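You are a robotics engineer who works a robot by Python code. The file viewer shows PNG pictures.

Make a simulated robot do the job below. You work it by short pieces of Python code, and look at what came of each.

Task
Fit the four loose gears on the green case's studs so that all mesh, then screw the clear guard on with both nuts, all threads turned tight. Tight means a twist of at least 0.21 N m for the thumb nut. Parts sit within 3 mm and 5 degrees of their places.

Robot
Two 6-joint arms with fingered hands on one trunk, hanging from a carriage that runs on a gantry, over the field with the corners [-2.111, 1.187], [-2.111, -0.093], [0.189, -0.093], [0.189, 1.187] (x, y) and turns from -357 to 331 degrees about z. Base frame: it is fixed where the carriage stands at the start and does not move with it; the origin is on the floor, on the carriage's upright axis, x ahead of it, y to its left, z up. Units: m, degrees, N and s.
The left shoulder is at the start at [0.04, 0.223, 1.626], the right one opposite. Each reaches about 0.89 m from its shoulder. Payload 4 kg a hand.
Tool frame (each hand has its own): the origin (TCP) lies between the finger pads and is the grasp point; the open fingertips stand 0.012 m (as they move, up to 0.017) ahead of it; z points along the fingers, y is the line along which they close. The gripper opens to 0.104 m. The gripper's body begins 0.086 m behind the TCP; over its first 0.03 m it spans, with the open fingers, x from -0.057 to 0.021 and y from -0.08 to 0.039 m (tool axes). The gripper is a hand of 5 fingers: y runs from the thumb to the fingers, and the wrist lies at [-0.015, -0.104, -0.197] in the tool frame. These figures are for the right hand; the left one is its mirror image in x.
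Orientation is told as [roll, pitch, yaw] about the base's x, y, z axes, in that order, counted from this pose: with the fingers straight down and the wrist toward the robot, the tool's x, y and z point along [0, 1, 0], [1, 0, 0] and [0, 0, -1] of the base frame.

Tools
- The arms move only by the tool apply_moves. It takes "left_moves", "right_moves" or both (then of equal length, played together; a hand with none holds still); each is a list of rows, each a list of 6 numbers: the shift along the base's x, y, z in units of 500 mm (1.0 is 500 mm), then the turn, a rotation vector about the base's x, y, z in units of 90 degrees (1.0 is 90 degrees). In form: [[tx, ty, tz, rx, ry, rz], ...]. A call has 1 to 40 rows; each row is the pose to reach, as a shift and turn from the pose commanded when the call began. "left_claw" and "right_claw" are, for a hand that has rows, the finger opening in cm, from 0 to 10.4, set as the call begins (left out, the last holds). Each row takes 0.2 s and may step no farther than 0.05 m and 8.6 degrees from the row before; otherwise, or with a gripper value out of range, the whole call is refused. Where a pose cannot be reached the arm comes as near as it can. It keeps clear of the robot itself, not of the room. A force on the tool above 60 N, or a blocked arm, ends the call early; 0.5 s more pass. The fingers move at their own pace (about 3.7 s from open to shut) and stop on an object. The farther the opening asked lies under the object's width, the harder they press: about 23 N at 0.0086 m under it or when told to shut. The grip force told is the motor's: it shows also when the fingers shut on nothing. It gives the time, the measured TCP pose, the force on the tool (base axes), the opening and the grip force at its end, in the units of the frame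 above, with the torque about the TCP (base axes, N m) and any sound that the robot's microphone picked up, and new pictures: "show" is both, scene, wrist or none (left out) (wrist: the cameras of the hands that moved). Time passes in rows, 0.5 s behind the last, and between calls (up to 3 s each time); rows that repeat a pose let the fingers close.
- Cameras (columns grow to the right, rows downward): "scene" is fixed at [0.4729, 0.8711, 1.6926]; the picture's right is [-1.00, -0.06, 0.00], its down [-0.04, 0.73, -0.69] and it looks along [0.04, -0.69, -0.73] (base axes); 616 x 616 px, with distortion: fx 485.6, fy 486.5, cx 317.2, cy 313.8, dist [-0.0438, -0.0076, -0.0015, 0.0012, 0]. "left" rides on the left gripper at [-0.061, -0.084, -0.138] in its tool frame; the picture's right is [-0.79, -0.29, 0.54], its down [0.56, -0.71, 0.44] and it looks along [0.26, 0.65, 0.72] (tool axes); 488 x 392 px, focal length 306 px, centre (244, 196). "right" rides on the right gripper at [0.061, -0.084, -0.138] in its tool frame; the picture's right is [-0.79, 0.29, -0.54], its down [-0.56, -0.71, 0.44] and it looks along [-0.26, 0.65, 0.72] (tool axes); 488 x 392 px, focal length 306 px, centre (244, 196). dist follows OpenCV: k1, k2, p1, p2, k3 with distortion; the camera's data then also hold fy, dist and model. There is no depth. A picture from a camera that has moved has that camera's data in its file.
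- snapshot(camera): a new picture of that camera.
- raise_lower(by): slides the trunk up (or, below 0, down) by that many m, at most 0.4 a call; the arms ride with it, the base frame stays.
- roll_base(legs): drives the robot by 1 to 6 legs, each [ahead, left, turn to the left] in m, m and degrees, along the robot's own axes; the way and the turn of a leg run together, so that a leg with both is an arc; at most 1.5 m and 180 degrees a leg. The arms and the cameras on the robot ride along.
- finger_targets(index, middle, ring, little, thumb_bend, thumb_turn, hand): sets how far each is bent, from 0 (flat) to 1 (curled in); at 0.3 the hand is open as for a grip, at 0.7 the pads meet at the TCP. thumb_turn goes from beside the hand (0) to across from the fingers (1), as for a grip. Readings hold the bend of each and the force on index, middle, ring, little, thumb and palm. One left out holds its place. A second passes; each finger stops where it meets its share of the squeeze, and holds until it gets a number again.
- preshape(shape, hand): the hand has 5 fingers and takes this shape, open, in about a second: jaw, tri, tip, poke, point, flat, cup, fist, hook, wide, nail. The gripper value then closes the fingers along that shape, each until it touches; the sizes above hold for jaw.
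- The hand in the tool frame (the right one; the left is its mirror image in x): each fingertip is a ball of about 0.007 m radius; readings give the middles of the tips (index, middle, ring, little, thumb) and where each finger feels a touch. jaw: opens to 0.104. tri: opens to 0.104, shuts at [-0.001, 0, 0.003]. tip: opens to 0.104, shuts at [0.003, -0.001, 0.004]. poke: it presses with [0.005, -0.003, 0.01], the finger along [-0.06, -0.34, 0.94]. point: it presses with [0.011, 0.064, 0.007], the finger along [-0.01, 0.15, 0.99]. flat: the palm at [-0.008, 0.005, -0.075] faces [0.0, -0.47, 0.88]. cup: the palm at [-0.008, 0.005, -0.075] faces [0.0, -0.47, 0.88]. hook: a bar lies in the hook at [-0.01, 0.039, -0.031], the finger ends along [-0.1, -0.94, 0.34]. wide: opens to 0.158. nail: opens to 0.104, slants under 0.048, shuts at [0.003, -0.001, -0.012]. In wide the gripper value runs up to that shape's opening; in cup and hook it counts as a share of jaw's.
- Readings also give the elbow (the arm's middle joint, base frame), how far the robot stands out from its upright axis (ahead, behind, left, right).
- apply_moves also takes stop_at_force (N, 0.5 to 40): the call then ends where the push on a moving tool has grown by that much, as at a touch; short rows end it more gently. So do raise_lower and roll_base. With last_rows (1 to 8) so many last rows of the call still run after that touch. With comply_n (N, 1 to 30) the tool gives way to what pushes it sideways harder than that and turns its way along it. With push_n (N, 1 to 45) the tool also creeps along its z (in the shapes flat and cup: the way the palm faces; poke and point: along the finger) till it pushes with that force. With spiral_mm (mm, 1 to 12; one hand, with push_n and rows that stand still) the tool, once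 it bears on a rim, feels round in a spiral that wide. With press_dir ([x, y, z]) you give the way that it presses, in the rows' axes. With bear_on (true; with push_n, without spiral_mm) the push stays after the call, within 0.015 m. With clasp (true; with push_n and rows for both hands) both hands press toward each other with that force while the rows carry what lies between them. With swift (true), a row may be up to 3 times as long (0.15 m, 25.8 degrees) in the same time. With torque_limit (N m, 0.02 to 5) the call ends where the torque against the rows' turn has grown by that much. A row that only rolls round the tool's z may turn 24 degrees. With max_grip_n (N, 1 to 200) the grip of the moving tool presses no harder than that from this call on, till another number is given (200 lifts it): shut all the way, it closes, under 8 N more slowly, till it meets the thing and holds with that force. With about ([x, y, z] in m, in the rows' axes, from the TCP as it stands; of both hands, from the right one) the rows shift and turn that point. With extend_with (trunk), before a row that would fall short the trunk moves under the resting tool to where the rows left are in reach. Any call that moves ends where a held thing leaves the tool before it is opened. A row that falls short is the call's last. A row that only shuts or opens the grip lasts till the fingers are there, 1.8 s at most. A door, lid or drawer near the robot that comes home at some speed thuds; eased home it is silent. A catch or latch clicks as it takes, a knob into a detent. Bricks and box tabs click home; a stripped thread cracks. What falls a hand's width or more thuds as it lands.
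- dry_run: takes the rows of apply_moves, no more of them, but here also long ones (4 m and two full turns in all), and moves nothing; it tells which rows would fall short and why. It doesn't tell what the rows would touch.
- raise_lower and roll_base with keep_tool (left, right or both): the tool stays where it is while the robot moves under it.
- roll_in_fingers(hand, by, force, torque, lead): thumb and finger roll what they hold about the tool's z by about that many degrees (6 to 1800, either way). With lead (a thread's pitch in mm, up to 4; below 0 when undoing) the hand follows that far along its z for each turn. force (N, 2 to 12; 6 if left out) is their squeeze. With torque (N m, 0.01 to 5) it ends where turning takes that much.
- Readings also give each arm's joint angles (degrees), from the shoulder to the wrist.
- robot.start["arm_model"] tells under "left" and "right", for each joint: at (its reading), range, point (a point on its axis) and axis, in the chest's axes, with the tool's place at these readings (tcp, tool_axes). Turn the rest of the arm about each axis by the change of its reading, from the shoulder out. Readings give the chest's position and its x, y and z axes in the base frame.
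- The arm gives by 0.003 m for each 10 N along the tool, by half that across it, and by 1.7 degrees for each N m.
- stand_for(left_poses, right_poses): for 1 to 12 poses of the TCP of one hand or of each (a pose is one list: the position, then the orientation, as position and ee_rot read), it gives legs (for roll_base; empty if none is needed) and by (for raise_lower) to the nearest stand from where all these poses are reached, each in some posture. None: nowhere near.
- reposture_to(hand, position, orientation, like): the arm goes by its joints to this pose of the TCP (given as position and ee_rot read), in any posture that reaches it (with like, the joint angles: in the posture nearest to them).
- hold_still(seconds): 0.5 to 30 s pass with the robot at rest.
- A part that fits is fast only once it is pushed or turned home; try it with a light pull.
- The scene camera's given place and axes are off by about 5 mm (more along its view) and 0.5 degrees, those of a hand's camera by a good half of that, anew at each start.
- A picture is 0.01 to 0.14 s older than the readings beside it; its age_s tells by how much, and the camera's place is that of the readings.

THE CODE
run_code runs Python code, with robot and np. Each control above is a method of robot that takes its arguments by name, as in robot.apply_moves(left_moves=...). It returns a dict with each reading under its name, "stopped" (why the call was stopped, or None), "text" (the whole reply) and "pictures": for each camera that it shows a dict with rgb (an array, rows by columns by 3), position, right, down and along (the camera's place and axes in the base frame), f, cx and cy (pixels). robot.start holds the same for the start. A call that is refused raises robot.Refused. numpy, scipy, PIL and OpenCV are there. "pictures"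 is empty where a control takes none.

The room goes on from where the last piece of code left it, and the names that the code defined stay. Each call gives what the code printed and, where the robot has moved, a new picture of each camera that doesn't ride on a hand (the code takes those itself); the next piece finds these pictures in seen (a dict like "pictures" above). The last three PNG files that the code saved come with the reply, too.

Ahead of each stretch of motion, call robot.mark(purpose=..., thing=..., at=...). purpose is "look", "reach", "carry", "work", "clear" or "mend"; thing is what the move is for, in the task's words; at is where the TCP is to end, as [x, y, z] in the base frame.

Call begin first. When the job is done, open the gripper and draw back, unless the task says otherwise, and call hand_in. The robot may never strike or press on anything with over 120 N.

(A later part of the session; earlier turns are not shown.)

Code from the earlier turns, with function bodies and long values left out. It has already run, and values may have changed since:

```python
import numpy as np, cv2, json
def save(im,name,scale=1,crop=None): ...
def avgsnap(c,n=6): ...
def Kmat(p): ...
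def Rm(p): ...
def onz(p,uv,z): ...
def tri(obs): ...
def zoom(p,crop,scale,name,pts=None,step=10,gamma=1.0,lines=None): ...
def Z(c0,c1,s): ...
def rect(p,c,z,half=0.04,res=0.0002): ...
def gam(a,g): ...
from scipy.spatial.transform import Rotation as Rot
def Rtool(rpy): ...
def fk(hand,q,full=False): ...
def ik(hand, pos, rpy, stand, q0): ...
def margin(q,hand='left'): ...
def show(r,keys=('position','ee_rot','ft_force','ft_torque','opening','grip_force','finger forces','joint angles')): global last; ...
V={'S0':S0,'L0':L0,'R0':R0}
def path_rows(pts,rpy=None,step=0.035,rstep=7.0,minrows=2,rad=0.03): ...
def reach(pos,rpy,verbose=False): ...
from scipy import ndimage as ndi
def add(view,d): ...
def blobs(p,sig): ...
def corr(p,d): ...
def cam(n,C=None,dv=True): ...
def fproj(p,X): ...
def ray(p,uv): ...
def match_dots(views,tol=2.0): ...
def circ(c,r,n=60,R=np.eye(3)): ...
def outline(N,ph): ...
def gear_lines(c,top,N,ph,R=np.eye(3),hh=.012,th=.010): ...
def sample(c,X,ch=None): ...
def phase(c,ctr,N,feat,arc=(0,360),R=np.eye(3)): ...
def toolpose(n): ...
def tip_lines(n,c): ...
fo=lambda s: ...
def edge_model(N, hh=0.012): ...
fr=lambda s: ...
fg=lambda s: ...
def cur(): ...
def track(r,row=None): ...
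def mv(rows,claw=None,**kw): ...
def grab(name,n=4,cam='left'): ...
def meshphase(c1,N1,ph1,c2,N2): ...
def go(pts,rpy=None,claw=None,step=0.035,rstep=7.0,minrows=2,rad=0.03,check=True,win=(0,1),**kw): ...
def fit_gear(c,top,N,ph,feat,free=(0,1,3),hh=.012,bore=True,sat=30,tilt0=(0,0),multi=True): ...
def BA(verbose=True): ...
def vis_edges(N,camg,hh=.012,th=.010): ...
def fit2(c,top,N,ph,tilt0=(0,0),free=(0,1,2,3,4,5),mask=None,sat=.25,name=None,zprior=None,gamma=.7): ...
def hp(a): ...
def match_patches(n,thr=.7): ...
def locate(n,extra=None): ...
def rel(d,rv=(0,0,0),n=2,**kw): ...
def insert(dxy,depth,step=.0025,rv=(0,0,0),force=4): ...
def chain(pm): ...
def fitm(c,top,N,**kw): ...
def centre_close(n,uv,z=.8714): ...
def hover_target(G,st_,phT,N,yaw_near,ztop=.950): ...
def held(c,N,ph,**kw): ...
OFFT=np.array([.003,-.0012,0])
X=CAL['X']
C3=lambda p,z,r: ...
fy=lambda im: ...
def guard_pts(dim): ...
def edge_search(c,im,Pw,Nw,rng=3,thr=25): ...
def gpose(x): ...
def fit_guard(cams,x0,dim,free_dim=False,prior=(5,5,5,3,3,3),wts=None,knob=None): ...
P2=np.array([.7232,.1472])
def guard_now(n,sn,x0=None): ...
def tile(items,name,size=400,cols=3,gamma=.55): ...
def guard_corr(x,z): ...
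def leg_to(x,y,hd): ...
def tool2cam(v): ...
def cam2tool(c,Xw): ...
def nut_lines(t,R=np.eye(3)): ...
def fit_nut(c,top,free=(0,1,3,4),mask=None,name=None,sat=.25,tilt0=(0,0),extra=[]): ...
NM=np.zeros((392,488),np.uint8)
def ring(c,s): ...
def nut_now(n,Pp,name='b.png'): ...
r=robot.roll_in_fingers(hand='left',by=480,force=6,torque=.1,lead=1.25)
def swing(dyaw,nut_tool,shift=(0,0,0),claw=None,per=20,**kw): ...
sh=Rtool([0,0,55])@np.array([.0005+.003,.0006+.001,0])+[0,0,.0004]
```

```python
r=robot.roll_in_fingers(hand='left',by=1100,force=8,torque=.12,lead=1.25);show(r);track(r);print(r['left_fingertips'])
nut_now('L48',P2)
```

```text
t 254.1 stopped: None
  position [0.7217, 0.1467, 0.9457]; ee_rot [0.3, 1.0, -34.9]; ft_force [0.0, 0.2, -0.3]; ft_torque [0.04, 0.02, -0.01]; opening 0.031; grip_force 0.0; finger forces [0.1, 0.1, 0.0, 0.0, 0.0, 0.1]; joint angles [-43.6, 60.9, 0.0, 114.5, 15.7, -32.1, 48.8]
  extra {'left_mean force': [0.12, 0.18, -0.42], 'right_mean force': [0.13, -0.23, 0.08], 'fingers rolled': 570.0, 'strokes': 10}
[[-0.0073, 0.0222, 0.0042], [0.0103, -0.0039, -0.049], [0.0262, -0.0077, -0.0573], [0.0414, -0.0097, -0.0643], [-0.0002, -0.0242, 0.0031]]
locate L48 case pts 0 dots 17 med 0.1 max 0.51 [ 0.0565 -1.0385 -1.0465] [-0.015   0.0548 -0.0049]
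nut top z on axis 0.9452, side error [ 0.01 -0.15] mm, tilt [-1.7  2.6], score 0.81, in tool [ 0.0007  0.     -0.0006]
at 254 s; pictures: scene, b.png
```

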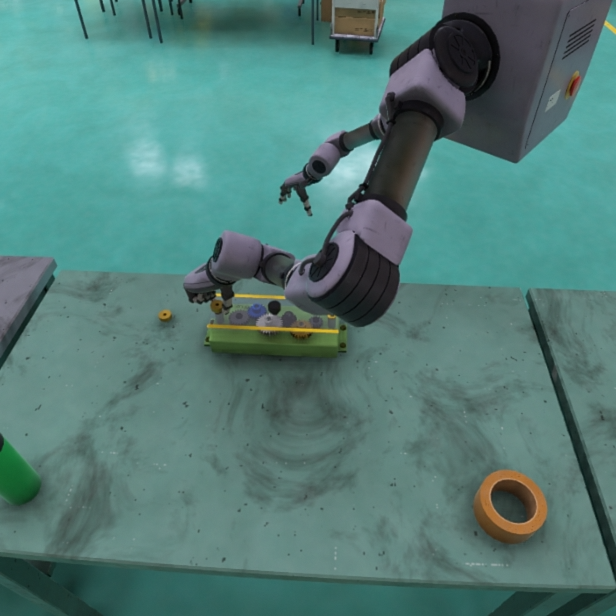

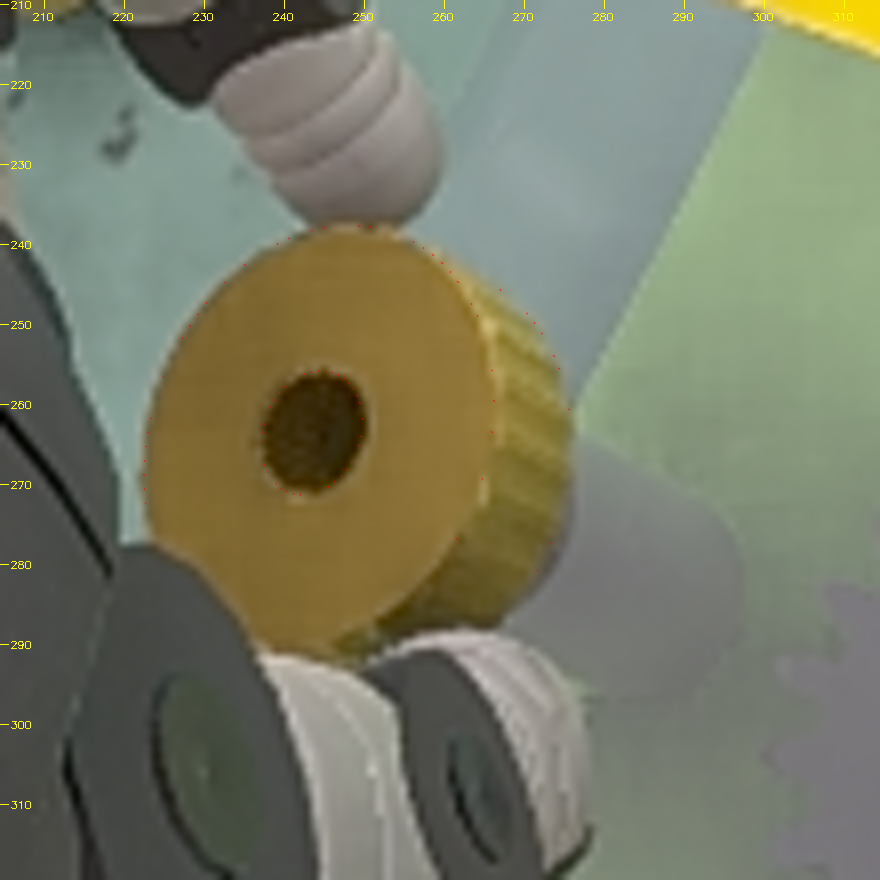

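```python
print([l for l in last['text'].split('\n') if not l.startswith(('left_','right_'))])
NT=np.array([-.0033,-.0012,-.002])
def swing_to(yaw,nut_tool,claw=3.9):
    # open fingers, wrist back, ending centred and upright on the nut
    p0,e0=cur();nw=p0+Rtool(e0)@nut_tool;R0_=Rtool(e0);rv=Rot.from_matrix(Rtool([0,0,yaw])@R0_.T).as_rotvec()
    n=int(np.ceil(np.degrees(np.linalg.norm(rv))/19));rows=[]
    for i in range(1,n+1):
        u=i/n;R=Rot.from_rotvec(rv*u).as_matrix()@R0_;p=nw-R@(nut_tool*(1-u)+NT*u)
        rows.append(list((p-p0)/.5)+list(np.degrees(rv*u)/90))
    d=robot.dry_run(left_moves=[[float(a) for a in w] for w in rows])
    if 'left hand would fall short' in d: raise RuntimeError(d['text'])
    return mv(rows,claw)
swing_to(60,np.array([.0007,0,-.0006]))
mv([[0]*6],claw=0,max_grip_n=8)
nut_now('L49',P2,'a.png')
swing(-100,NT,[0,0,-.00035],per=12.5,torque_limit=.12)
nut_now('L50',P2)
```

```text
['time: 254.1', 'trunk travel left (down, up): [-0.598, 0.202]', 'robot x, y, heading: [0.1703, -0.0276, -37.5]', 'stands out: [0.692, 0.126, 0.602, 0.283]', 'chest position: [0.1742, -0.0241, 1.4261]', 'chest axes: [[0.7942, -0.6077, 0.0], [0.6077, 0.7942, 0.0], [0.0, 0.0, 1.0]]', 'fingers rolled: 570.0', 'strokes: 10']
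t 255.6 stopped: None
  position [0.7207, 0.1498, 0.9438]; ee_rot [-0.1, -0.3, 60.1]; ft_force [-0.4, -0.6, 0.4]; ft_torque [-0.01, -0.04, -0.01]; opening 0.0378; grip_force 0.1; finger forces [0.0, 0.0, 0.0, 0.0, 0.0, 0.1]; joint angles [-9.5, 18.5, 0.0, 106.4, -18.9, -102.5, 96.6]
  extra {"left joints allow a turn about the tool's z of": [120.0, -20.0]}
  est [0.7203 0.1499 0.944 ] [-0.0505 -0.1515 60.0505]
t 257.1 stopped: None
  position [0.7197, 0.1488, 0.9433]; ee_rot [-0.1, -0.4, 60.2]; ft_force [1.2, 1.0, 0.1]; ft_torque [0.0, 0.0, 0.02]; opening 0.0237; grip_force 8.2; finger forces [8.5, 0.0, 0.1, 0.1, 6.9, 0.1]; joint angles [-9.3, 18.4, 0.0, 106.2, -19.1, -102.5, 96.4]
  extra {'left_mean force': [0.52, 0.85, 0.02], 'left_touch': [[-0.0071, 0.0139, 0.0036], None, None, None, [-0.0001, -0.0146, 0.0034]], 'right_mean force': [-0.01, 0.09, 0.09], "left joints allow a turn about the tool's z of": [120.0, -20.0]}
  est [0.7201 0.1495 0.9438] [-0.0675 -0.237  60.102 ]
locate L49 case pts 0 dots 20 med 0.35 max 0.9 [0.9291 0.1692 1.1742] [-0.1511 -0.1578 -0.0557]
nut top z on axis 0.9441, side error [0.6  0.07] mm, tilt [-2.5 -1.2], score 0.81, in tool [-0.0034 -0.0007 -0.0013]
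t 259.2 stopped: None
  position [0.726, 0.1495, 0.9437]; ee_rot [0.2, -0.3, -39.8]; ft_force [1.3, -1.7, 0.1]; ft_torque [-0.05, 0.03, 0.1]; opening 0.022; grip_force 8.5; finger forces [9.2, 0.0, 0.1, 0.1, 7.1, 0.0]; joint angles [-45.3, 63.6, 0.0, 112.3, 16.9, -25.4, 46.2]
  extra {'left_touch': [[-0.0075, 0.0133, 0.0048], None, None, None, [-0.0002, -0.0164, 0.0033]], "left joints allow a turn about the tool's z of": [20.0, -120.0]}
  est [0.7255 0.1488 0.9435] [  0.0039  -0.2539 -39.8719]
locate L50 case pts 1 dots 14 med 0.07 max 0.38 [ 0.4909  0.6256 -0.4443] [-0.0139 -0.0258  0.0175]
nut top z on axis 0.9449, side error [-0.01 -0.24] mm, tilt [ 2.3 -0.1], score 0.79, in tool [-0.004  -0.0017 -0.0017]
at 259 s; pictures: scene, a.png, b.png
```

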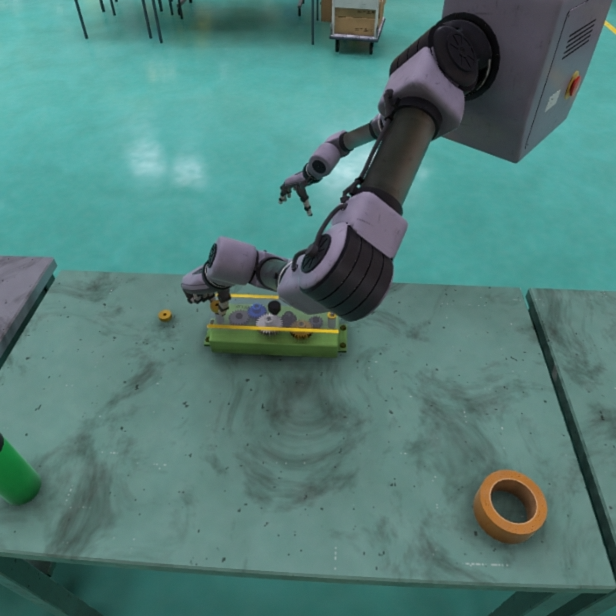

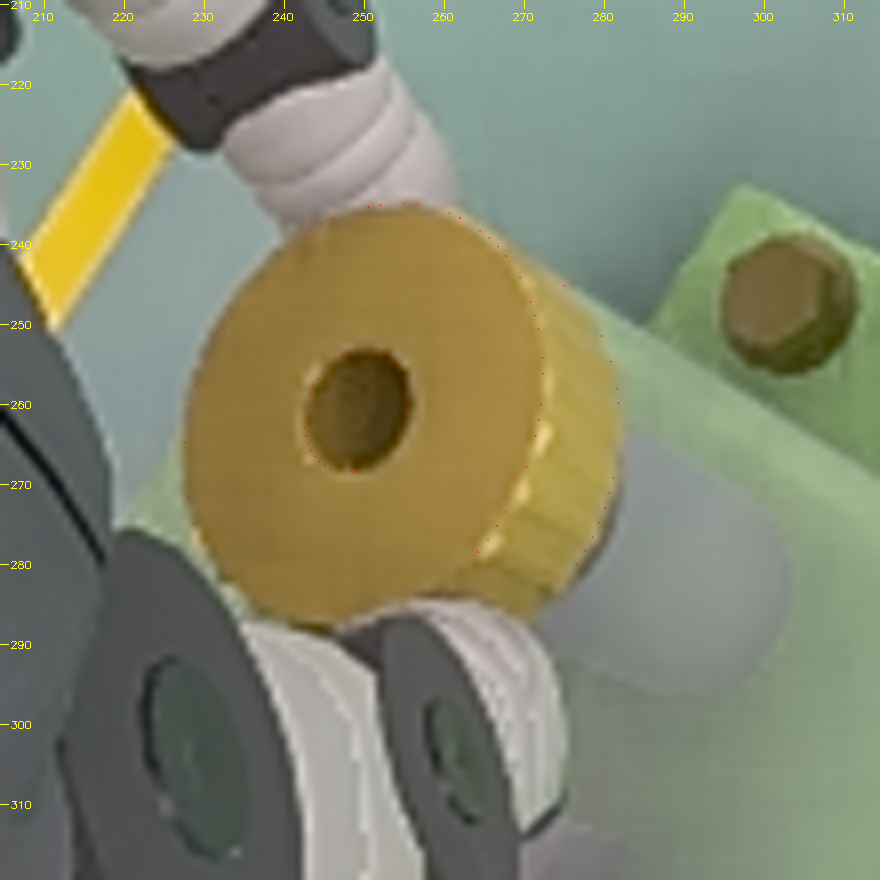

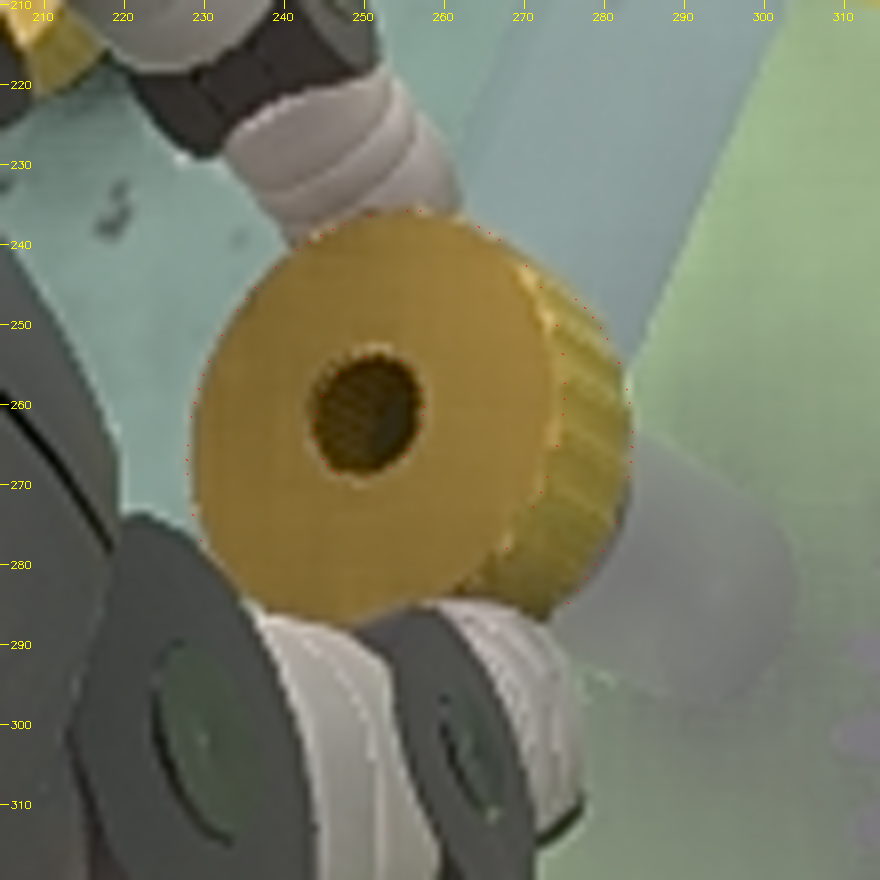

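```python
mv([[0]*6],claw=3.7)
swing_to(40,np.array([-.004,-.0017,-.0017]),claw=None)
mv([[0]*6],claw=0,max_grip_n=20)
swing(-75,NT,[0,0,-.00025],per=4,torque_limit=.28)
nut_now('L51',P2)
```

```text
t 260.6 stopped: None
  position [0.7259, 0.15, 0.9438]; ee_rot [0.1, -0.3, -39.7]; ft_force [0.0, -0.3, -0.1]; ft_torque [0.02, -0.02, 0.05]; opening 0.0349; grip_force 0.0; finger forces [0.0, 0.0, 0.1, 0.0, 0.1, 0.0]; joint angles [-45.3, 63.7, 0.0, 112.3, 17.0, -25.4, 46.3]
  extra {'left_mean force': [0.3, -0.41, -0.19], 'right_mean force': [0.28, -0.16, -0.23], "left joints allow a turn about the tool's z of": [20.0, -120.0]}
  est [0.7256 0.1491 0.9436] [  0.0254  -0.2641 -39.8335]
t 262.1 stopped: None
  position [0.7204, 0.1521, 0.9436]; ee_rot [0.0, 0.0, 39.8]; ft_force [0.1, 0.0, 0.4]; ft_torque [-0.01, -0.02, 0.02]; opening 0.0349; grip_force 0.1; finger forces [0.0, 0.1, 0.0, 0.0, 0.0, 0.0]; joint angles [-17.3, 23.3, 0.0, 112.1, -14.5, -90.0, 84.9]
  extra {"left joints allow a turn about the tool's z of": [100.0, -40.0]}
  est [0.7205 0.1507 0.9433] [ 0.      0.     39.9609]
t 263.4 stopped: None
  position [0.7193, 0.1524, 0.9426]; ee_rot [0.2, 0.0, 40.0]; ft_force [0.3, 0.6, -0.1]; ft_torque [0.04, -0.05, 0.08]; opening 0.0217; grip_force 20.1; finger forces [18.3, 0.1, 0.1, 0.0, 16.4, 0.0]; joint angles [-17.1, 23.1, 0.0, 111.8, -14.8, -90.0, 84.7]
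  extra {'left_mean force': [0.66, 0.65, 0.17], 'left_touch': [[-0.0072, 0.0138, 0.0042], None, None, None, [0.0003, -0.0141, 0.0024]], 'right_mean force': [0.15, 0.01, -0.04], "left joints allow a turn about the tool's z of": [100.0, -40.0]}
  est [0.7203 0.151  0.9432] [ 0.0355  0.     39.9678]
t 269.6 stopped: None
  position [0.7208, 0.1433, 0.9421]; ee_rot [-1.0, -0.1, -34.7]; ft_force [-9.0, -9.4, 0.2]; ft_torque [-0.02, 0.04, 0.18]; opening 0.0193; grip_force 19.5; finger forces [15.8, 0.1, 0.1, 0.1, 20.4, 0.0]; joint angles [-43.8, 60.4, 0.0, 113.7, 14.8, -29.8, 49.7]
  extra {'left_touch': [[-0.0041, 0.011, 0.0039], None, None, None, [0.0006, -0.0151, 0.0036]], "left joints allow a turn about the tool's z of": [20.0, -110.0]}
  est [0.7208 0.1434 0.9421] [ -0.9897  -0.099  -34.7033]
locate L51 case pts 0 dots 17 med 0.13 max 0.52 [ 0.7725  0.4746 -0.3152] [-0.0562  0.0925  0.0502]
nut top z on axis 0.9449, side error [ 0.01 -0.21] mm, tilt [-1.   3.4], score 0.80, in tool [ 0.0039 -0.0009 -0.0026]
at 270 s; pictures: scene, b.png
```

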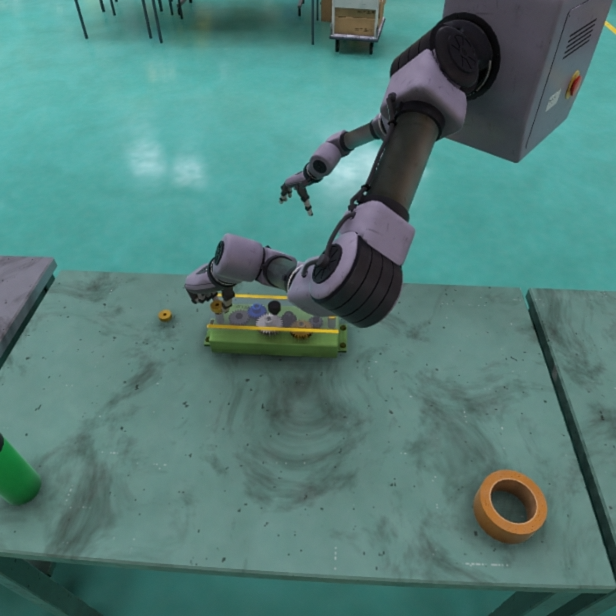

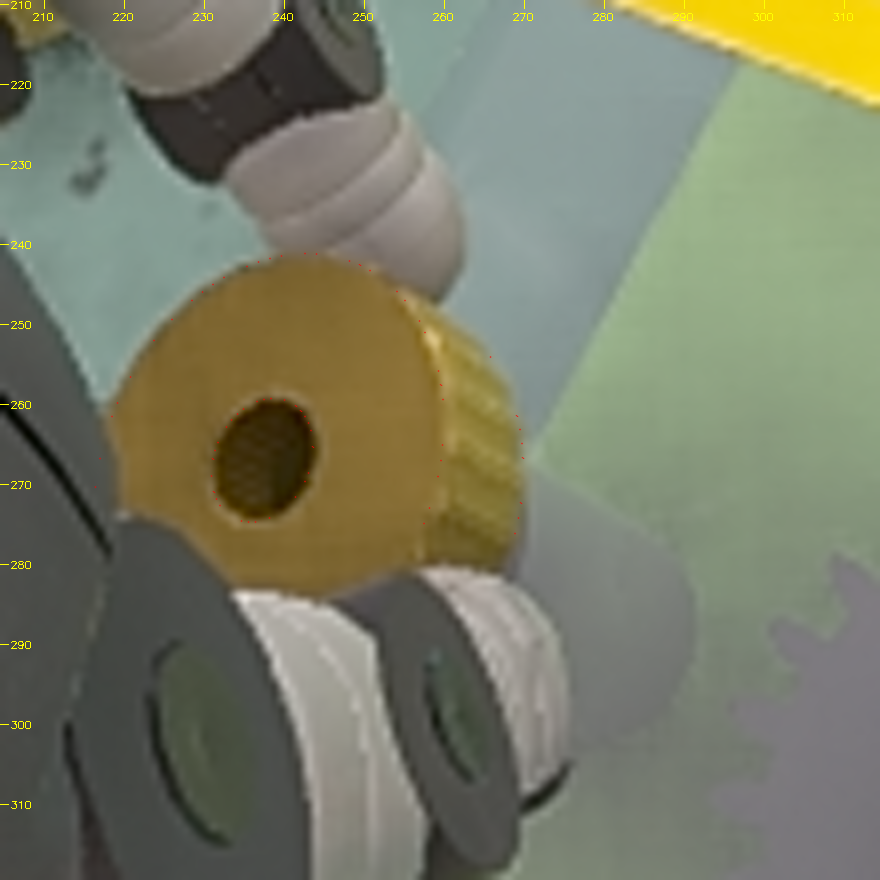

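```python
def knurl(n,Pp,ztop=None,raw=False):
    c=cam(n);best=None
    for z in np.arange(.942,.954,.002):
        g=fit_nut(c,np.r_[Pp,z],free=(0,1),mask=NM)
        if best is None or g[2]>best[2]: best=g
    o=c['position'];v=best[0]-o;s=((Pp-o[:2])@v[:2])/(v[:2]@v[:2]);t=o+s*v
    t=fit_nut(c,t,free=(0,1),mask=NM)[0]
    az=np.degrees(np.arctan2(o[1]-t[1],o[0]-t[0]))
    a=np.arange(-270,90,.25);zs=np.linspace(.002,-.011,60)
    A,Zs=np.meshgrid(np.radians(a),zs)
    im=sample(c,t+np.c_[.0148*np.cos(A.ravel()),.0148*np.sin(A.ravel()),Zs.ravel()]).reshape(*A.shape,3)
    d=(a-az+180)%360-180;im[:,np.abs(d)>80]=0
    return a,d,im,t
out=[]
for n in ['L45','L46','L48','L49','L50','L51']:
    a,d,im,t=knurl(n,P2);m=(d>-18)&(d<57);aa=a[m];s=im[20:48,m].mean((0,2));s=s-ndi.gaussian_filter1d(s,30)
    sp={N:(s*np.exp(1j*N*np.radians(aa))).mean() for N in range(16,41)};Nb=max(sp,key=lambda N:abs(sp[N]))
    print(n,t[2].round(4),Nb,round(abs(sp[Nb]),2),'phase24',round(np.degrees(np.angle(sp[24]))/24%15,1))
    g=im.mean(2);g=128+6*(g-ndi.gaussian_filter(g,(0,30)));g[:,np.abs(d)>80]=0;out.append(np.repeat(g[:,:1100,None],3,2))
save(np.vstack(out),'k.png',1.3)
print(last['text'])
```

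```text
L45 0.9484 24 2.67 phase24 6.2
L46 0.9475 25 2.87 phase24 11.2
L48 0.9452 24 3.6 phase24 11.9
L49 0.9441 24 1.54 phase24 11.0
L50 0.9449 24 3.15 phase24 3.2
L51 0.9449 21 7.91 phase24 14.0
time: 269.6
left_position: [0.7208, 0.1433, 0.9421]
left_ee_rot: [-1.0, -0.1, -34.7]
left_ft_force: [-9.0, -9.4, 0.2]
left_ft_torque: [-0.02, 0.04, 0.18]
left_opening: 0.0193
left_grip_force: 19.5
left_shape: tip
left_bend: [0.65, 1.0, 1.0, 1.0, 0.61, 1.0]
left_finger forces: [15.8, 0.1, 0.1, 0.1, 20.4, 0.0]
left_fingertips: [[-0.0074, 0.0141, 0.0041], [0.0104, -0.0017, -0.0582], [0.0271, -0.0047, -0.0666], [0.0428, -0.007, -0.0709], [-0.0005, -0.0196, 0.0031]]
left_touch: [[-0.0041, 0.011, 0.0039], -, -, -, [0.0006, -0.0151, 0.0036]]
left_joint angles: [-43.8, 60.4, 0.0, 113.7, 14.8, -29.8, 49.7]
left_elbow: [0.4501, 0.4269, 1.282]
right_position: [0.6065, -0.473, 0.7796]
right_ee_rot: [-0.1, 0.0, -37.4]
right_ft_force: [-0.6, 0.8, -0.3]
right_ft_torque: [-0.01, 0.02, 0.01]
right_opening: 0.1039
right_grip_force: 0.1
right_shape: jaw
right_bend: [0.3, 0.3, 0.3, 0.3, 0.3, 0.98]
right_finger forces: [0.0, 0.0, 0.0, 0.1, 0.0, 0.1]
right_fingertips: [[0.0106, 0.0573, 0.0029], [-0.0104, 0.0591, 0.0039], [-0.0313, 0.0586, 0.0001], [-0.0553, 0.0543, -0.0179], [-0.0003, -0.0591, 0.0018]]
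right_joint angles: [41.7, -5.1, 0.0, 13.3, 163.8, 18.7, -164.2]
right_elbow: [0.2859, -0.3556, 1.1897]
left joints allow a turn about the tool's z of: [20.0, -110.0]
trunk travel left (down, up): [-0.598, 0.202]
robot x, y, heading: [0.1702, -0.0276, -37.5]
stands out: [0.692, 0.129, 0.598, 0.285]
chest position: [0.1728, -0.0266, 1.4256]
chest axes: [[0.7942, -0.6077, -0.0002], [0.6077, 0.7942, -0.0018], [0.0013, 0.0013, 1.0]]
at 270 s; pictures: k.png
```

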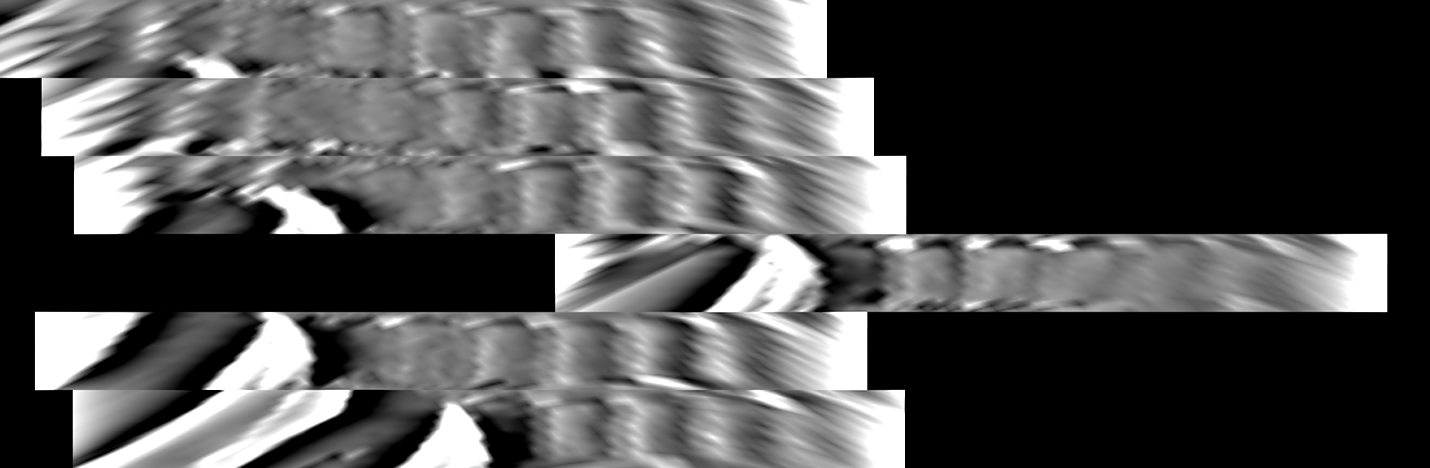

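```python
robot.mark(purpose='mend',thing='far thumb nut',at=[0.724,0.145,0.943])
mv([[0]*6],claw=3.9)
if last['left_opening']<.03: mv([[0]*6])
track(last)
t=nut_now('L52',P2,'a.png');c=cam('L52');ntool=cam2tool(c,t)
p0,e0=cur();nw=p0+Rtool(e0)@ntool
NT=np.array([.0018,-.0011,-.0018])
pg=nw-Rtool([0,0,25])@NT;print(pg)
go([p0+[0,0,.024],pg+[0,0,.028]],[0,0,25],rstep=8,rad=.005)
r=robot.preshape(shape='tri',hand='left');show(r);track(r,[0]*6)
grab('L53');c=locate('L53');g=fit_nut(c,t,free=(0,1));d=g[0]-Rm(c).T@tool2cam(NT)-c['position'];print(g,d)
assert np.abs(d[:2]).max()<.006
p0=cur()[0]
go([p0+[d[0],d[1],d[2]*.4],p0+d],[0,0,25],claw=4.2,step=.005,stop_at_force=5)
t=nut_now('L54',P2)
```

```text
t 272.2 stopped: None
  position [0.7184, 0.1426, 0.9422]; ee_rot [-1.6, -0.4, -34.4]; ft_force [-0.2, -0.3, -0.2]; ft_torque [-0.04, 0.01, -0.02]; opening 0.0403; grip_force 0.1; finger forces [0.0, 0.0, 0.0, 0.0, 0.0, 0.0]; joint angles [-44.0, 60.0, 0.0, 114.0, 14.7, -29.6, 50.1]
  extra {'left_mean force': [-3.67, -2.66, -0.65], 'right_mean force': [-0.04, 0.06, 0.17], "left joints allow a turn about the tool's z of": [20.0, -110.0]}
  est [0.7196 0.143  0.9422] [ -1.2964  -0.2503 -34.5509]
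locate L52 case pts 0 dots 16 med 0.11 max 0.52 [ 0.3076 -0.2603 -0.7794] [-0.0757  0.0602 -0.0113]
nut top z on axis 0.9451, side error [ 0.02 -0.36] mm, tilt [-0.9  2.9], score 0.79, in tool [ 0.0058  0.0003 -0.0022]
[0.7236 0.1461 0.9425]
t 274.7 stopped: None
  position [0.7302, 0.1503, 0.9725]; ee_rot [1.6, 0.6, 24.7]; ft_force [-0.6, -0.6, -0.7]; ft_torque [-0.02, 0.02, -0.02]; opening 0.0403; grip_force 0.1; finger forces [0.0, 0.0, 0.0, 0.0, 0.0, 0.1]; joint angles [-20.9, 31.7, 0.0, 118.2, -6.3, -86.1, 76.1]
  extra {"left joints allow a turn about the tool's z of": [40.0, -50.0]}
  est [0.7301 0.1503 0.9725] [ 1.5842  0.5941 24.703 ]
t 275.6 stopped: None
  position [0.7303, 0.1504, 0.9725]; ee_rot [1.7, 0.3, 24.6]; ft_force [-0.6, -1.0, -0.9]; ft_torque [-0.01, -0.03, 0.01]; opening 0.0994; grip_force 0.0; finger forces [0.1, 0.0, 0.1, 0.0, 0.0, 0.0]; joint angles [-20.9, 31.7, 0.0, 118.2, -6.4, -86.1, 75.9]
locate L53 case pts 0 dots 31 med 0.3 max 0.88 [-0.0193  0.0675 -0.1051] [-0.0293 -0.0975  0.0995]
(array([0.7234, 0.1463, 0.9451]), array([0., 0.]), np.float64(0.715133187275026)) [-0.0054 -0.006  -0.0275]
t 277.7 stopped: None
  position [0.7245, 0.1445, 0.9432]; ee_rot [0.0, 0.1, 24.5]; ft_force [0.1, -0.8, -0.6]; ft_torque [0.02, -0.03, 0.0]; opening 0.0413; grip_force 0.1; finger forces [0.0, 0.0, 0.1, 0.1, 0.0, 0.1]; joint angles [-21.7, 27.4, 0.0, 114.4, -10.4, -80.1, 76.0]
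  extra {"left joints allow a turn about the tool's z of": [80.0, -50.0]}
  est [0.7247 0.1444 0.9444] [ 0.      0.0345 24.8273]
locate L54 case pts 0 dots 28 med 0.28 max 0.79 [0.7081 0.3078 0.678 ] [-0.0783 -0.1365  0.0469]
nut top z on axis 0.9444, side error [ 0.3  -0.15] mm, tilt [-3.   0.2], score 0.80, in tool [ 0.0011 -0.001  -0.0015]
at 278 s; pictures: scene, a.png, b.png
```

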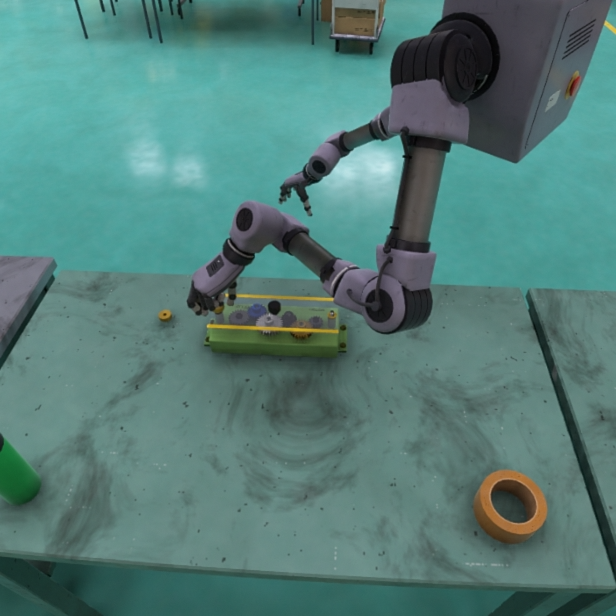

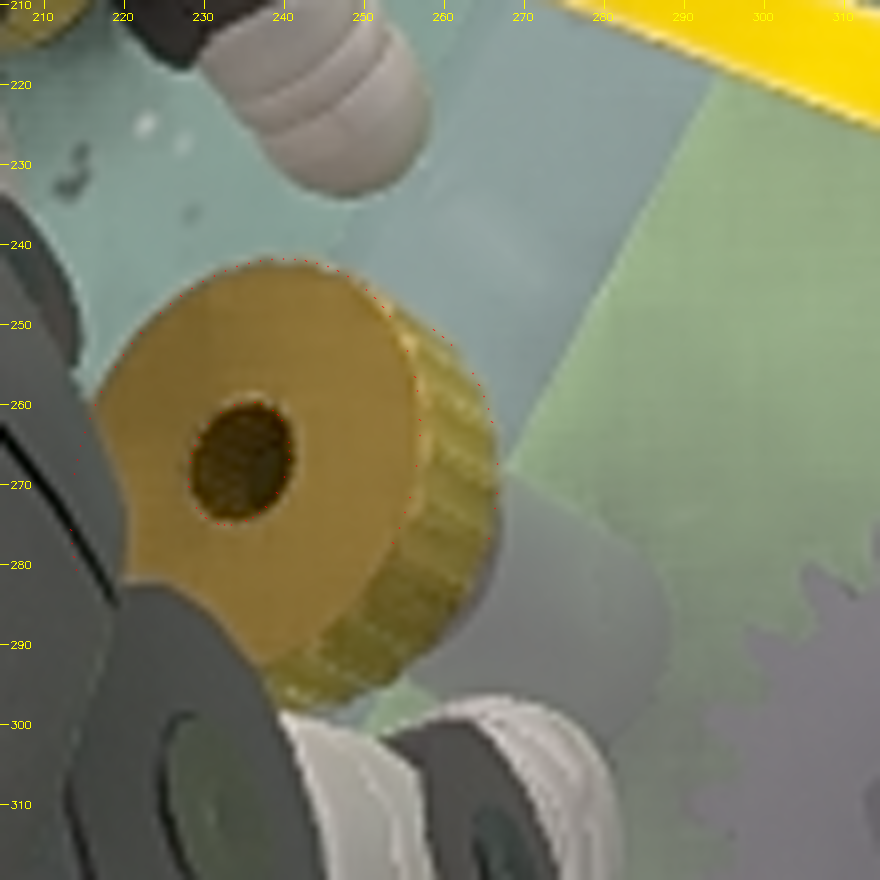

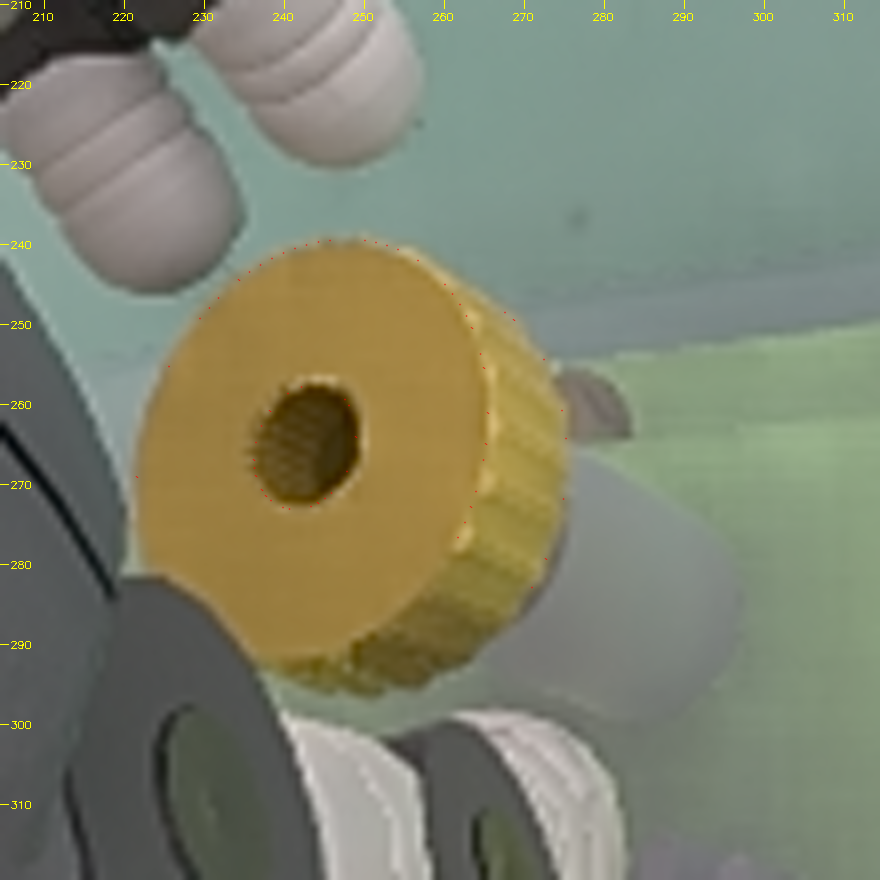

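```python
robot.mark(purpose='work',thing='far thumb nut',at=[0.724,0.145,0.943])
def kphase(n,Pp):
    a,d,im,t=knurl(n,Pp);m=(d>8)&(d<53);s=im[20:48].mean((0,2));s=(s-ndi.uniform_filter1d(s,60))[m]
    z=(s*np.exp(24j*np.radians(a[m]))).mean();return round(np.degrees(np.angle(z))/24%15,1),round(abs(z),1),t
def state(n,Pp):
    grab(n);c=locate(n);ph,amp,t=kphase(n,Pp);v=cam2tool(c,t);r_=Rtool(last['left_ee_rot'])@v
    tq=last['left_ft_torque'][2]-np.cross(r_,last['left_ft_force'])[2]
    print('   >> knurl',ph,amp,'z',t[2].round(4),'tool',v*1e3,'torque on nut %.3f'%tq);return tq
d=Rtool(cur()[1])@np.array([-.0005,0,.0004])
mv([list(d/.5)+[0,0,0]]*8,claw=0,max_grip_n=200)
state('L55',P2)
for i in range(3):
    swing(-8,NT,per=3,torque_limit=.3)
    tq=state('L56%d'%i,P2)
    if tq>.27 or last['stopped'] or np.linalg.norm(last['left_ft_force'])>8: break
zoom(V['L56%d'%i],(195,200,315,330),6,'l.png',gamma=.7)
```

```text
t 280.4 stopped: None
  position [0.7231, 0.1459, 0.9428]; ee_rot [0.0, 0.1, 24.4]; ft_force [-1.6, -0.9, 0.2]; ft_torque [0.0, 0.02, -0.04]; opening 0.0207; grip_force 22.9; finger forces [10.2, 10.9, 0.0, 0.0, 22.8, 0.0]; joint angles [-21.6, 27.2, 0.0, 114.4, -10.5, -80.0, 75.8]
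  extra {'left_mean force': [-2.65, -1.04, 0.42], 'left_touch': [[-0.0049, 0.0139, 0.0033], [0.0078, 0.0137, 0.0031], None, None, [0.0001, -0.014, 0.0032]], 'right_mean force': [-0.08, -0.17, -0.28], "left joints allow a turn about the tool's z of": [80.0, -50.0]}
  est [0.7244 0.1445 0.9436] [ 0.      0.0521 24.7129]
locate L55 case pts 0 dots 29 med 0.31 max 0.89 [-0.0273  0.1052  0.2372] [-0.0263 -0.0299  0.0464]
   >> knurl 2.6 2.7 z 0.9442 tool [ 1.097  -0.2721 -2.2866] torque on nut -0.042
t 281.7 stopped: None
  position [0.7225, 0.1458, 0.9439]; ee_rot [-0.1, 0.0, 16.8]; ft_force [-2.2, 1.9, 0.0]; ft_torque [0.01, 0.02, 0.07]; opening 0.0206; grip_force 23.1; finger forces [9.4, 12.1, 0.0, 0.1, 22.1, 0.0]; joint angles [-24.8, 30.7, 0.0, 115.7, -7.5, -74.4, 72.7]
  extra {'left_touch': [[-0.0052, 0.0141, 0.0026], [0.0083, 0.0134, 0.0029], None, None, [-0.0024, -0.0142, 0.0026]], "left joints allow a turn about the tool's z of": [70.0, -60.0]}
  est [0.7239 0.1446 0.9437] [-0.0223  0.0404 16.7324]
locate L560 case pts 0 dots 27 med 0.26 max 0.65 [-0.5786  0.3047  0.7226] [-0.0105 -0.0301  0.0347]
   >> knurl 3.0 2.9 z 0.9445 tool [ 0.2323 -0.2109 -1.7714] torque on nut 0.070
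t 282.8 stopped: None
  position [0.7221, 0.1467, 0.9442]; ee_rot [-0.1, -0.1, 9.2]; ft_force [-1.9, 3.3, -0.4]; ft_torque [0.02, 0.01, 0.29]; opening 0.0198; grip_force 23.6; finger forces [10.0, 15.6, 0.1, 0.0, 23.3, 0.0]; joint angles [-27.9, 34.4, 0.0, 116.5, -4.6, -68.6, 69.6]
  extra {'left_touch': [[-0.0059, 0.014, 0.0046], [0.0058, 0.0127, 0.0029], None, None, [-0.0032, -0.0138, 0.003]], "left joints allow a turn about the tool's z of": [70.0, -70.0]}
  est [0.7233 0.1448 0.9438] [-0.0375  0.0129  8.8239]
locate L561 case pts 0 dots 30 med 0.24 max 0.92 [ 0.0306 -0.5442 -0.0571] [-0.0193  0.0437  0.0116]
   >> knurl 1.8 3.5 z 0.9444 tool [-0.5608 -0.1918 -1.724 ] torque on nut 0.291
at 283 s; pictures: scene, l.png
```

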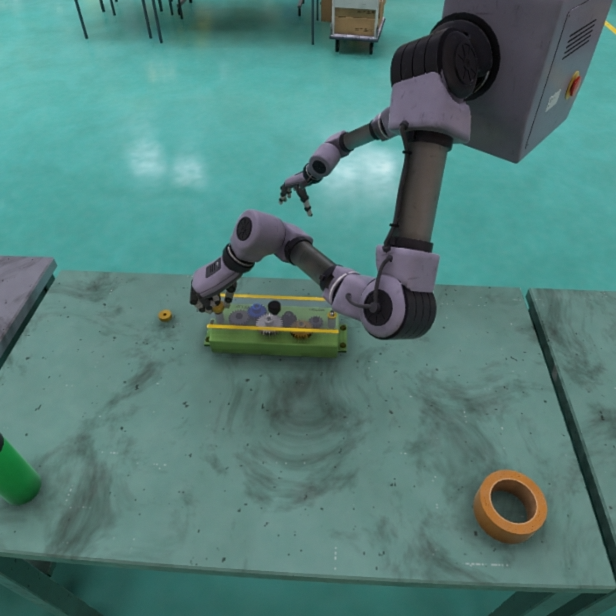

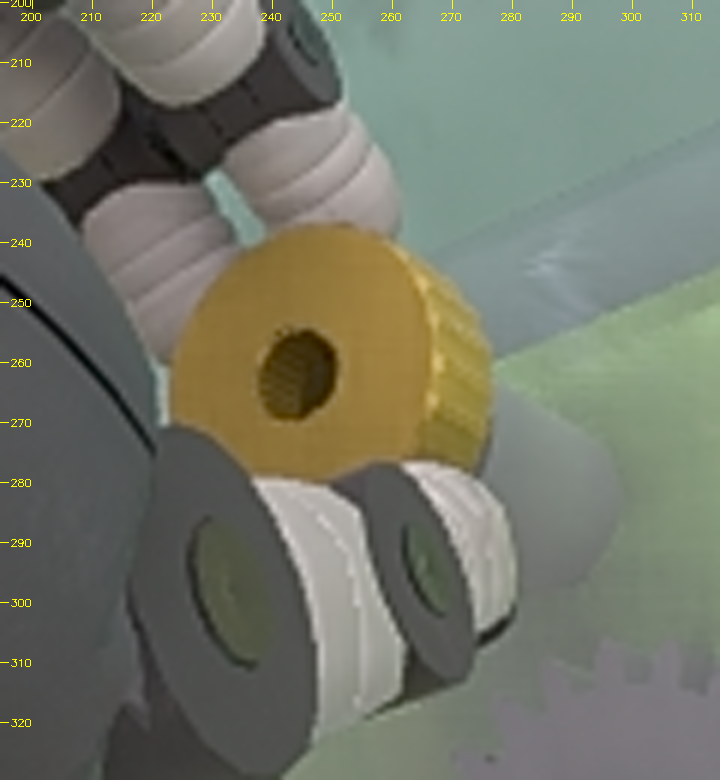

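```python
swing(-2,NT,per=2,torque_limit=.1)
state('L57',P2)
r=robot.hold_still(seconds=.5);show(r)
```

```text
t 283.3 stopped: None
  position [0.7224, 0.1457, 0.9432]; ee_rot [0.2, -0.1, 7.3]; ft_force [-2.8, 3.6, 0.0]; ft_torque [-0.01, 0.0, 0.34]; opening 0.0197; grip_force 23.1; finger forces [9.7, 16.8, 0.0, 0.0, 25.2, 0.0]; joint angles [-28.4, 35.0, 0.0, 116.5, -3.8, -67.4, 68.3]
  extra {'left_touch': [[-0.0048, 0.0137, 0.0033], [0.0081, 0.0145, 0.0024], None, None, [-0.001, -0.0143, 0.0037]], "left joints allow a turn about the tool's z of": [70.0, -70.0]}
  est [0.7231 0.1449 0.9437] [ 0.0046 -0.0071  6.9084]
locate L57 case pts 0 dots 34 med 0.27 max 0.92 [ 0.4965  1.3658 -0.2029] [-0.0672 -0.049  -0.0443]
   >> knurl 13.1 3.6 z 0.9446 tool [ 0.0005 -0.1287 -2.0109] torque on nut 0.341
t 283.8 stopped: None
  position [0.7224, 0.1457, 0.9432]; ee_rot [0.2, -0.1, 7.3]; ft_force [-3.6, 2.3, 0.8]; ft_torque [0.01, 0.01, 0.36]; opening 0.0197; grip_force 23.1; finger forces [9.6, 17.1, 0.0, 0.0, 25.1, 0.1]; joint angles [-28.4, 35.1, 0.0, 116.5, -3.8, -67.4, 68.3]
  extra {'left_mean force': [-3.15, 3.4, 0.06], 'left_touch': [[-0.0048, 0.014, 0.0044], [0.0081, 0.0141, 0.003], None, None, [-0.0012, -0.0136, 0.0031]], 'right_mean force': [0.21, -0.34, 0.35]}
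at 284 s; pictures: scene
```

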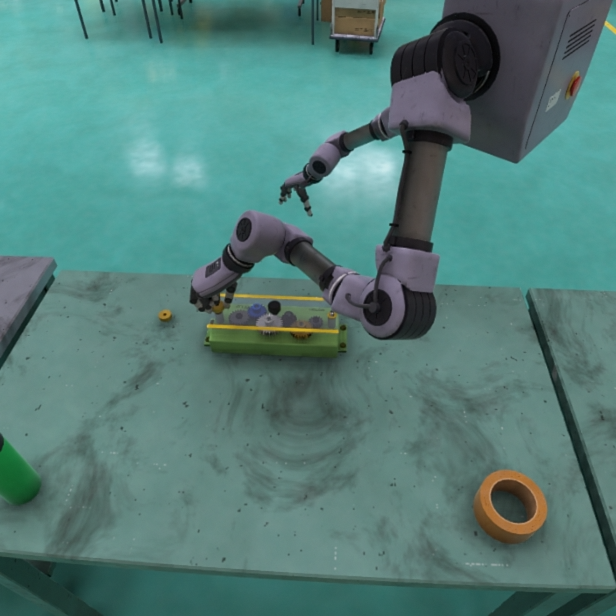

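```python
robot.mark(purpose='clear',thing='far thumb nut',at=[0.723,0.145,0.98])
mv([[0]*6],claw=4.0)
if last['left_opening']<.033: mv([[0]*6])
nut_now('L58',P2,'a.png')
n1=X['nut1'];t_=n1-Rtool([0,0,5])@OFFT
robot.mark(purpose='reach',thing='near thumb nut',at=[float(t_[0]),float(t_[1]),0.864])
p0=cur()[0]
go([[p0[0],p0[1],.985],[t_[0]-.005,t_[1],.97],[t_[0],t_[1],.888]],[0,0,5],claw=4.2,step=.036,rad=.03)
grab('L59');save(V['L59']['rgb'],'l.png',2)
grab('S59',6,'scene');zoom(V['S59'],(190,280,360,365),7,'s.png')
```

```text
t 286.2 stopped: None
  position [0.7218, 0.1437, 0.9432]; ee_rot [0.2, -0.1, 7.7]; ft_force [0.2, 0.3, -0.3]; ft_torque [0.03, -0.02, -0.02]; opening 0.0391; grip_force 0.0; finger forces [0.0, 0.0, 0.0, 0.0, 0.0, 0.1]; joint angles [-28.2, 34.7, 0.0, 116.6, -4.1, -67.9, 68.5]
  extra {'left_mean force': [0.02, 0.46, 0.12], 'right_mean force': [0.21, -0.17, 0.0], "left joints allow a turn about the tool's z of": [70.0, -70.0]}
  est [0.7229 0.1447 0.9436] [ 0.0368 -0.0224  7.0389]
locate L58 case pts 0 dots 33 med 0.2 max 0.92 [-0.405   0.1123  0.0995] [ 0.0468 -0.0285  0.0152]
nut top z on axis 0.9445, side error [ 0.06 -0.06] mm, tilt [1.6 1.3], score 0.77, in tool [ 0.0011  0.0003 -0.0019]
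t 288.7 stopped: None
  position [0.8693, 0.1058, 0.8927]; ee_rot [-0.2, 0.0, 4.5]; ft_force [-0.1, -0.2, -1.1]; ft_torque [-0.01, -0.03, 0.0]; opening 0.0402; grip_force 0.0; finger forces [0.0, 0.0, 0.0, 0.0, 0.1, 0.1]; joint angles [2.0, 26.8, 0.0, 81.2, 0.5, -56.2, 47.4]
  extra {"left joints allow a turn about the tool's z of": [110.0, -100.0]}
  est [0.8684 0.1063 0.8892] [-0.0513  0.      4.8717]
at 289 s; pictures: scene, a.png, l.png, s.png
```

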